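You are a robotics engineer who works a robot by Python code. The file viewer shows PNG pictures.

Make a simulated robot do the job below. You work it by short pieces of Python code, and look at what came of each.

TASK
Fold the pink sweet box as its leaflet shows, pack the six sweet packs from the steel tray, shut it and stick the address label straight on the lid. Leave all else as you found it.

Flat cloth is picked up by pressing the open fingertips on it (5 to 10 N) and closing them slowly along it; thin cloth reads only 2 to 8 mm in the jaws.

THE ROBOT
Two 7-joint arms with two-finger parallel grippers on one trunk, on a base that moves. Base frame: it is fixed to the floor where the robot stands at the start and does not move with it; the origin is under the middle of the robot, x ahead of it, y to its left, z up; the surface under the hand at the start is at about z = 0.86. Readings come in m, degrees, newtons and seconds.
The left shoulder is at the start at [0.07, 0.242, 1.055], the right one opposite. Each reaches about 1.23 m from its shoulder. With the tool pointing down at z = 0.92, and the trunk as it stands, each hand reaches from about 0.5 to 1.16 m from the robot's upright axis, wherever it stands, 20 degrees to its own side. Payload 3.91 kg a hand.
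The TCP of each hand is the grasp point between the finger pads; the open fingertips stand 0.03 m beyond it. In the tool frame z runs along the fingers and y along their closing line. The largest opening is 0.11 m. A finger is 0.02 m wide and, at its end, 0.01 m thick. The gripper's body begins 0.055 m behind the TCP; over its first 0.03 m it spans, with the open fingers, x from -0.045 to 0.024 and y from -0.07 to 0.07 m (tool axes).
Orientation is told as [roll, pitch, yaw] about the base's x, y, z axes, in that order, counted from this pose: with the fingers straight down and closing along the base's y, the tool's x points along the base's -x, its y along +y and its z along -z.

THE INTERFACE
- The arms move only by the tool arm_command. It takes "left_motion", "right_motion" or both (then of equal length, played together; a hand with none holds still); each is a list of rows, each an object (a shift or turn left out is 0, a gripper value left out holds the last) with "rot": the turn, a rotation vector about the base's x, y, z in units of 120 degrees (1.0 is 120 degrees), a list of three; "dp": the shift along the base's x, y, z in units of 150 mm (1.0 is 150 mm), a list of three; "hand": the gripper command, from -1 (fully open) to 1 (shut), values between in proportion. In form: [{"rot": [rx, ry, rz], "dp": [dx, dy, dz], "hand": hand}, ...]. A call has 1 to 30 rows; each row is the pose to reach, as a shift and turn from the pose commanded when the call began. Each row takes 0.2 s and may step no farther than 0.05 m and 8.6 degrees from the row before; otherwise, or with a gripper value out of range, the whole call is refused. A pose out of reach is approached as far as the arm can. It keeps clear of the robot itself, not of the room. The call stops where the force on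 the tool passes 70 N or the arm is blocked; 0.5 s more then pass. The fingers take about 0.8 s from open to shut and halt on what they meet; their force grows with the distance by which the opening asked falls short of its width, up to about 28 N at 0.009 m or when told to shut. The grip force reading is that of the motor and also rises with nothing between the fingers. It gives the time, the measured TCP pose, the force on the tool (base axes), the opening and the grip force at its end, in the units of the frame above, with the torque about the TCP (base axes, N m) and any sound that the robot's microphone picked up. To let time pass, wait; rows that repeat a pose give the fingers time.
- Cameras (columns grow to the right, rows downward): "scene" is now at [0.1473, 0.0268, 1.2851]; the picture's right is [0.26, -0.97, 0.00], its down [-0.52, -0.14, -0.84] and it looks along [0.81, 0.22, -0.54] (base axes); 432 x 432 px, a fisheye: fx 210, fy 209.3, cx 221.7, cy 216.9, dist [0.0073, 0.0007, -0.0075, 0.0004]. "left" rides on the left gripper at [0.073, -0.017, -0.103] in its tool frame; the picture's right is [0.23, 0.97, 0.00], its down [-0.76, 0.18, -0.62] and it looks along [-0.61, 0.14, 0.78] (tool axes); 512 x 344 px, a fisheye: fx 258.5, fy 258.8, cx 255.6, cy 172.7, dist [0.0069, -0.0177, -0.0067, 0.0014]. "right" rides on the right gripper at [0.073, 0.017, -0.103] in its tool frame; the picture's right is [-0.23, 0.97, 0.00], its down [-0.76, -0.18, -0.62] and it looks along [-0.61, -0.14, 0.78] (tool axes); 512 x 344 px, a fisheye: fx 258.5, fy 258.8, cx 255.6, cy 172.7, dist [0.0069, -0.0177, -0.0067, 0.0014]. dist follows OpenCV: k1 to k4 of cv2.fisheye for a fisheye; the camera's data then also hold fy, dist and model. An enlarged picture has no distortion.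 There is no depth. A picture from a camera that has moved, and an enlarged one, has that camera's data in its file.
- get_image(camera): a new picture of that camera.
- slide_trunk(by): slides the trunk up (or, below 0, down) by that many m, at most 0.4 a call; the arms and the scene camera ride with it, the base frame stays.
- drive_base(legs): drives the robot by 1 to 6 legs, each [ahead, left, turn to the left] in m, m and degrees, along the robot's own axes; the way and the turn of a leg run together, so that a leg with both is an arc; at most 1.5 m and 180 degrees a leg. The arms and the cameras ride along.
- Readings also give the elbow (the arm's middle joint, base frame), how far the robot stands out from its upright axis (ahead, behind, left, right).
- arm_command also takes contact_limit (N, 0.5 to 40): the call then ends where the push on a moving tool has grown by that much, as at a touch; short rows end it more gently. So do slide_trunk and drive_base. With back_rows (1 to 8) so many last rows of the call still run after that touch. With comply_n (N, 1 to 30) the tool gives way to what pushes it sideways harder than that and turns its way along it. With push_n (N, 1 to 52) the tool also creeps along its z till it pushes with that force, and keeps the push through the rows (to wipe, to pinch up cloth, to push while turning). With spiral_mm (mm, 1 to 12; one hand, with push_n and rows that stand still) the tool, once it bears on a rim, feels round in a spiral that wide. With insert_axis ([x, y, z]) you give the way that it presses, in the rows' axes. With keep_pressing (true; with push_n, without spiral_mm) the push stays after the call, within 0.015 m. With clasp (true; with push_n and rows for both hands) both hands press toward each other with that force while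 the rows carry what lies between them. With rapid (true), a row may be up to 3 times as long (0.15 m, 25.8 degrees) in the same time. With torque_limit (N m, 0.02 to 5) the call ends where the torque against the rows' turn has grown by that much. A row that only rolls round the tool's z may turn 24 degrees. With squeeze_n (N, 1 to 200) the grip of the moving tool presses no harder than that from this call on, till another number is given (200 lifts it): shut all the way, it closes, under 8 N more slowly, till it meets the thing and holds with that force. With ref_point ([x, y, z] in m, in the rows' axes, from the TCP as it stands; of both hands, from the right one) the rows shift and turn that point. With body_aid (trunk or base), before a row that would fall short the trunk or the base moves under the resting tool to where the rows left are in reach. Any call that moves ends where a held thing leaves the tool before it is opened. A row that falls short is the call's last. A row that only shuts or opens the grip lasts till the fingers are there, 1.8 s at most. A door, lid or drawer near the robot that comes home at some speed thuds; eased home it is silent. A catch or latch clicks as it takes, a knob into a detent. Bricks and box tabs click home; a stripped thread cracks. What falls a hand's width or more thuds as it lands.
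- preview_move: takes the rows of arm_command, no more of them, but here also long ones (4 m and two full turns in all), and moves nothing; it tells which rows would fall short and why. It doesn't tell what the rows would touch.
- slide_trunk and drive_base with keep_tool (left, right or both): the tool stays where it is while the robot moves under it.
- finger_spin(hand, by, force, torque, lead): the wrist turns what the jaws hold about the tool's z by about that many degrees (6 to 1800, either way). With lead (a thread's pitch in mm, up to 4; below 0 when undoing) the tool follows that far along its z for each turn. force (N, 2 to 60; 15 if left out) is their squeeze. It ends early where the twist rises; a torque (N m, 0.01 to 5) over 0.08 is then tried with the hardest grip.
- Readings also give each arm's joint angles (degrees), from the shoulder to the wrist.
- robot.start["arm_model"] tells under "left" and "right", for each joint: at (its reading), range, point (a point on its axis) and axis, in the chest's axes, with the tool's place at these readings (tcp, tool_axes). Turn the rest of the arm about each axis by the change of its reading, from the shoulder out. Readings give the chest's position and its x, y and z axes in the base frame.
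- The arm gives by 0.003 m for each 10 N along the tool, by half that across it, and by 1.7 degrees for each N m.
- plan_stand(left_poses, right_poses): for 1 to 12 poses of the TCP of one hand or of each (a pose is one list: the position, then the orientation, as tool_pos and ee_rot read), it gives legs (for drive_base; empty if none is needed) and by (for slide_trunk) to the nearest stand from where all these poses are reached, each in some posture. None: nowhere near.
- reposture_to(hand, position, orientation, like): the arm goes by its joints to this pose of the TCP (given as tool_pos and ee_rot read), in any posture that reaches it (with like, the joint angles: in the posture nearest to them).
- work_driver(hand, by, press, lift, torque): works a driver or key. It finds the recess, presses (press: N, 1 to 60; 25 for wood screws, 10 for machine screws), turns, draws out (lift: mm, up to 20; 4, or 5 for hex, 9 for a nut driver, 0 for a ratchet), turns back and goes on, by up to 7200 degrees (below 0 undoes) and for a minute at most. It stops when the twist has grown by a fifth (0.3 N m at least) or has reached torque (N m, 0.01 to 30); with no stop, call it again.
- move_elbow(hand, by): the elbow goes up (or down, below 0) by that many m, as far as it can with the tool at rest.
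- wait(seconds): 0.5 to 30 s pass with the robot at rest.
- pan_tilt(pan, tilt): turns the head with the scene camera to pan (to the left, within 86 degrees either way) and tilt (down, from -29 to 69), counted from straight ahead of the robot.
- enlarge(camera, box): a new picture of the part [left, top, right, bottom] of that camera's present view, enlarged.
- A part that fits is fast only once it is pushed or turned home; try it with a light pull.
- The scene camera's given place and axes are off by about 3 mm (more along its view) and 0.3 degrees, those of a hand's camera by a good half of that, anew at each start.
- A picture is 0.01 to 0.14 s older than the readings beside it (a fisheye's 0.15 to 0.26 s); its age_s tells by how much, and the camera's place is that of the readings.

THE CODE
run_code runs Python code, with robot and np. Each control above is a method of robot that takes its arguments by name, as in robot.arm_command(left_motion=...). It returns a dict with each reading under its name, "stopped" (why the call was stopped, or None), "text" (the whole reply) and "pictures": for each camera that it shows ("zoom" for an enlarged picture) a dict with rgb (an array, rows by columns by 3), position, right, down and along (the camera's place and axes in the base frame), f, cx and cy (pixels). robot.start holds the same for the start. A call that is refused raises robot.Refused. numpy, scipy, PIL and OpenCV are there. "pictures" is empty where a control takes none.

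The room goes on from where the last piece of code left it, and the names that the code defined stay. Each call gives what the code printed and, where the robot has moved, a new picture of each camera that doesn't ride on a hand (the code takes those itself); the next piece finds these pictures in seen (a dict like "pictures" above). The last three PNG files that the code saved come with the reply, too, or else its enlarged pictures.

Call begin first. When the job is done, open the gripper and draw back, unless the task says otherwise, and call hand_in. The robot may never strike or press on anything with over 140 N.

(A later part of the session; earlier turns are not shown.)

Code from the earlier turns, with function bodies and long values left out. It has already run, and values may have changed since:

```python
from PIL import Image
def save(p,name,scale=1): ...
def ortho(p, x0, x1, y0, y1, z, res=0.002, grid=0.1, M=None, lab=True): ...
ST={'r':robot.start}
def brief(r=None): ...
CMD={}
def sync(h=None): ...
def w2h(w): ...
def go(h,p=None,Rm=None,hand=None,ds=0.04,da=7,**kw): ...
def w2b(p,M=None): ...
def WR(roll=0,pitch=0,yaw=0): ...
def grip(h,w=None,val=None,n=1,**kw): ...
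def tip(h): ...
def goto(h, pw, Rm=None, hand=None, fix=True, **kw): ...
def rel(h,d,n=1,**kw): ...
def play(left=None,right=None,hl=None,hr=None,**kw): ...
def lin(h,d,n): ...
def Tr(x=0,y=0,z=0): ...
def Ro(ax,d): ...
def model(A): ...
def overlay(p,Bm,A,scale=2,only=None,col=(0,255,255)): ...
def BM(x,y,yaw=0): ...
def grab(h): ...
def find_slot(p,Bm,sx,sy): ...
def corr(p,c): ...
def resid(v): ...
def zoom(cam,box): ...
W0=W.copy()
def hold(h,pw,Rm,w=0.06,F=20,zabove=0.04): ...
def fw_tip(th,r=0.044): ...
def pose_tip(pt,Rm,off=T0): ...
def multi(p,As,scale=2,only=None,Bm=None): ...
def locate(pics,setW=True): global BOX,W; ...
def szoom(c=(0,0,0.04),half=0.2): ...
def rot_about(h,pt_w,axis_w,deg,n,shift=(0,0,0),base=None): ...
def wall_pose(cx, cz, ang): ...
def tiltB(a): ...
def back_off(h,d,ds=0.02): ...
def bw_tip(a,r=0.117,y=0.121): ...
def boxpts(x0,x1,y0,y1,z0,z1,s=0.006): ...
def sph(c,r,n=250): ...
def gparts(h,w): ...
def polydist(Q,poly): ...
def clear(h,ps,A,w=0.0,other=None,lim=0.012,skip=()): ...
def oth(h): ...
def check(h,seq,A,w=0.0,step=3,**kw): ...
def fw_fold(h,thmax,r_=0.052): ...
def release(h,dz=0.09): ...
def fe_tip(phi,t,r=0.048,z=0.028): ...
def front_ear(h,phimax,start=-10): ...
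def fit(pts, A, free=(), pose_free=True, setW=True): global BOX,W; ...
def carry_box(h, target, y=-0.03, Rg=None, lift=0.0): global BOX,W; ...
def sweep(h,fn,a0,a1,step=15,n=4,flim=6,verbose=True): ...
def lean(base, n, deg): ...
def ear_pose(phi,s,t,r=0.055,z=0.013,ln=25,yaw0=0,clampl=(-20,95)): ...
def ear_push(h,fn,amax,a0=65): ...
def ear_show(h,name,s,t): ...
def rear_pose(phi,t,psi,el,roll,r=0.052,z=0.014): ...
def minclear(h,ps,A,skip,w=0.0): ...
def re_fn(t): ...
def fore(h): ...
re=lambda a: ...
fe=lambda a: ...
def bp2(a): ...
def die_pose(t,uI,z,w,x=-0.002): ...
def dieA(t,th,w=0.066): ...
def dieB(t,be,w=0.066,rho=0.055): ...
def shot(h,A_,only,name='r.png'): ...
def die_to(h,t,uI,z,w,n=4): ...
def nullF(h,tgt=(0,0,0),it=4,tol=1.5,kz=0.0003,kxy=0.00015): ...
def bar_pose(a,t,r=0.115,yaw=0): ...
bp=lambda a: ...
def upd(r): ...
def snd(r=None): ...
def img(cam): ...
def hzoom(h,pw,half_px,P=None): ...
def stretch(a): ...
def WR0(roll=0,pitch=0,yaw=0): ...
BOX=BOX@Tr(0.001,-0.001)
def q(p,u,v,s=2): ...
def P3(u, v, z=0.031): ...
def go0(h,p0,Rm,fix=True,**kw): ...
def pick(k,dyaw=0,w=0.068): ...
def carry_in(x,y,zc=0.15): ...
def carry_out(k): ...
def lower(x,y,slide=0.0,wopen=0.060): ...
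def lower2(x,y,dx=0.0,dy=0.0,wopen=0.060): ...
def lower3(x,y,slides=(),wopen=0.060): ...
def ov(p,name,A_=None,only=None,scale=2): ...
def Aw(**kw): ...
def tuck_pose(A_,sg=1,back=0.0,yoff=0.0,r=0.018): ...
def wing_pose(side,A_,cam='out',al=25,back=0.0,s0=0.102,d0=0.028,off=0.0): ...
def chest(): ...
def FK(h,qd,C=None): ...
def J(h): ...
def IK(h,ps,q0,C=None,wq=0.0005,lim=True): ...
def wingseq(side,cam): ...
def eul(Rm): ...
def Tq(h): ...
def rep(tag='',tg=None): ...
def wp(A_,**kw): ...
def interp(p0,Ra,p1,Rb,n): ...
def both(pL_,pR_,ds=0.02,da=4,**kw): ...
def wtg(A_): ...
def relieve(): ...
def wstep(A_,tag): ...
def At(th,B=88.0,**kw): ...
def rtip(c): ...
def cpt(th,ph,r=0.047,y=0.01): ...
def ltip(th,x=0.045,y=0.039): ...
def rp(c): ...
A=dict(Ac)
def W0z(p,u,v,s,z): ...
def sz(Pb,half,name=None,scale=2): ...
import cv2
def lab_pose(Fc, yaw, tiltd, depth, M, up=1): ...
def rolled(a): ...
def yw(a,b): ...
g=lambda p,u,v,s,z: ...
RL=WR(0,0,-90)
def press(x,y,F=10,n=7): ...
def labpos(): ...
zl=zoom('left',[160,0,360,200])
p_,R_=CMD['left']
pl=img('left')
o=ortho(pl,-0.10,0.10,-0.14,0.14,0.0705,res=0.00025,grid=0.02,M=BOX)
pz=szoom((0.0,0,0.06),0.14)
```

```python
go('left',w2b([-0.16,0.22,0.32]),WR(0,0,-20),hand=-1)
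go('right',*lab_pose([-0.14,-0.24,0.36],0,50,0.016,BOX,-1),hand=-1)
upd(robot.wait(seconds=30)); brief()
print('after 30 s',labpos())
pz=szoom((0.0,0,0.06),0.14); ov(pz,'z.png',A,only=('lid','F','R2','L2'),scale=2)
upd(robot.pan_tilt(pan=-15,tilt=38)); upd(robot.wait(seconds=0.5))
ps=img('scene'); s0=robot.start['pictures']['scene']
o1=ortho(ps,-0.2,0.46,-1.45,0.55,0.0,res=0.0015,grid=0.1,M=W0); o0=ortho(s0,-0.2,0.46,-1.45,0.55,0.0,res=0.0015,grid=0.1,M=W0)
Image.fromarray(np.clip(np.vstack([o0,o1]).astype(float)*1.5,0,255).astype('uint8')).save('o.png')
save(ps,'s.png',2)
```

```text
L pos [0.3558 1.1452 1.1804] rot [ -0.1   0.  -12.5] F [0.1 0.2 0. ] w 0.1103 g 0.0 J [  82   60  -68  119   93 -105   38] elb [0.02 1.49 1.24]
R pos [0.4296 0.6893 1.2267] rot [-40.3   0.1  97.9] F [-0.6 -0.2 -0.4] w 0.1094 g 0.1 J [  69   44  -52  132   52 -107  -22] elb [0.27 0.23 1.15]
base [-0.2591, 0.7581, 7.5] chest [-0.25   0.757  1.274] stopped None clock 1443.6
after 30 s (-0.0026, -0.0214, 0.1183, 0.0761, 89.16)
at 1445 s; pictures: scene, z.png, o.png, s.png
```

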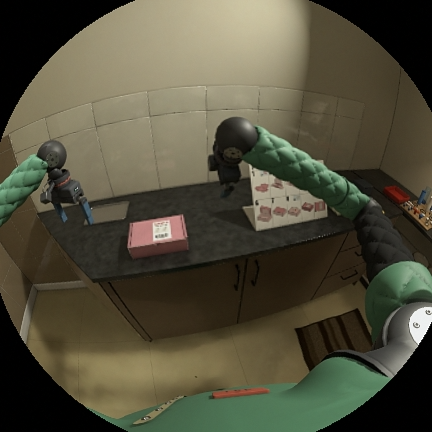

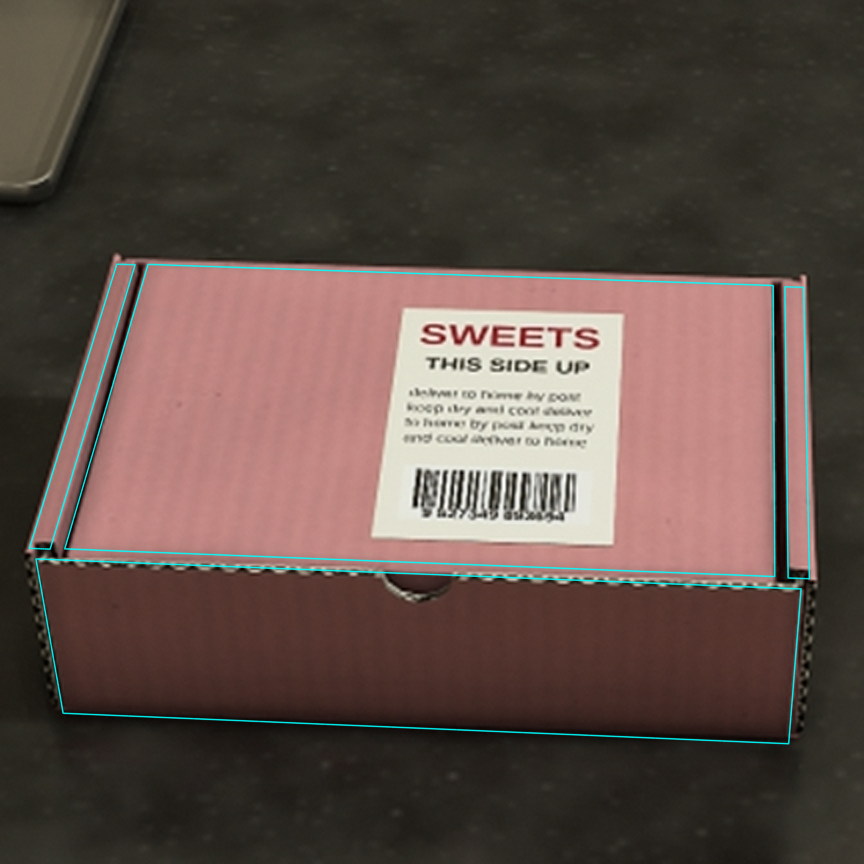

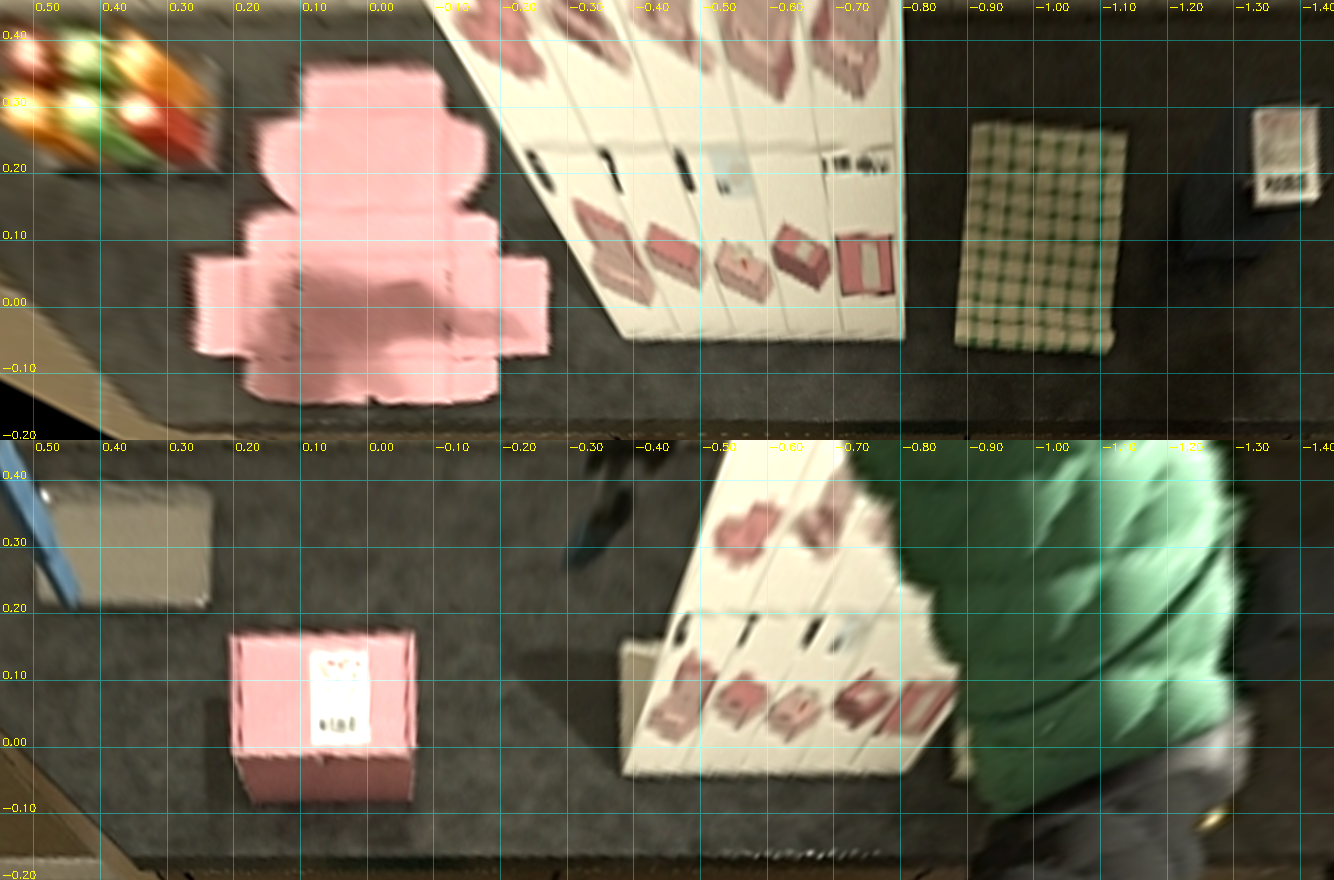

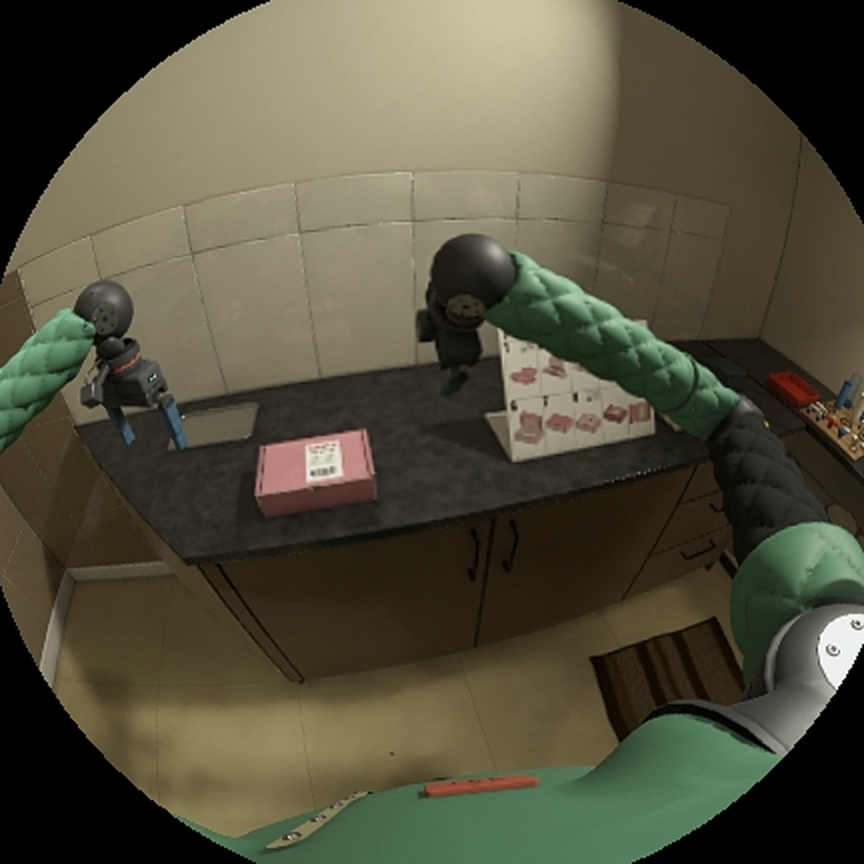

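Request:
hand_in()

```text
Handed in.
```

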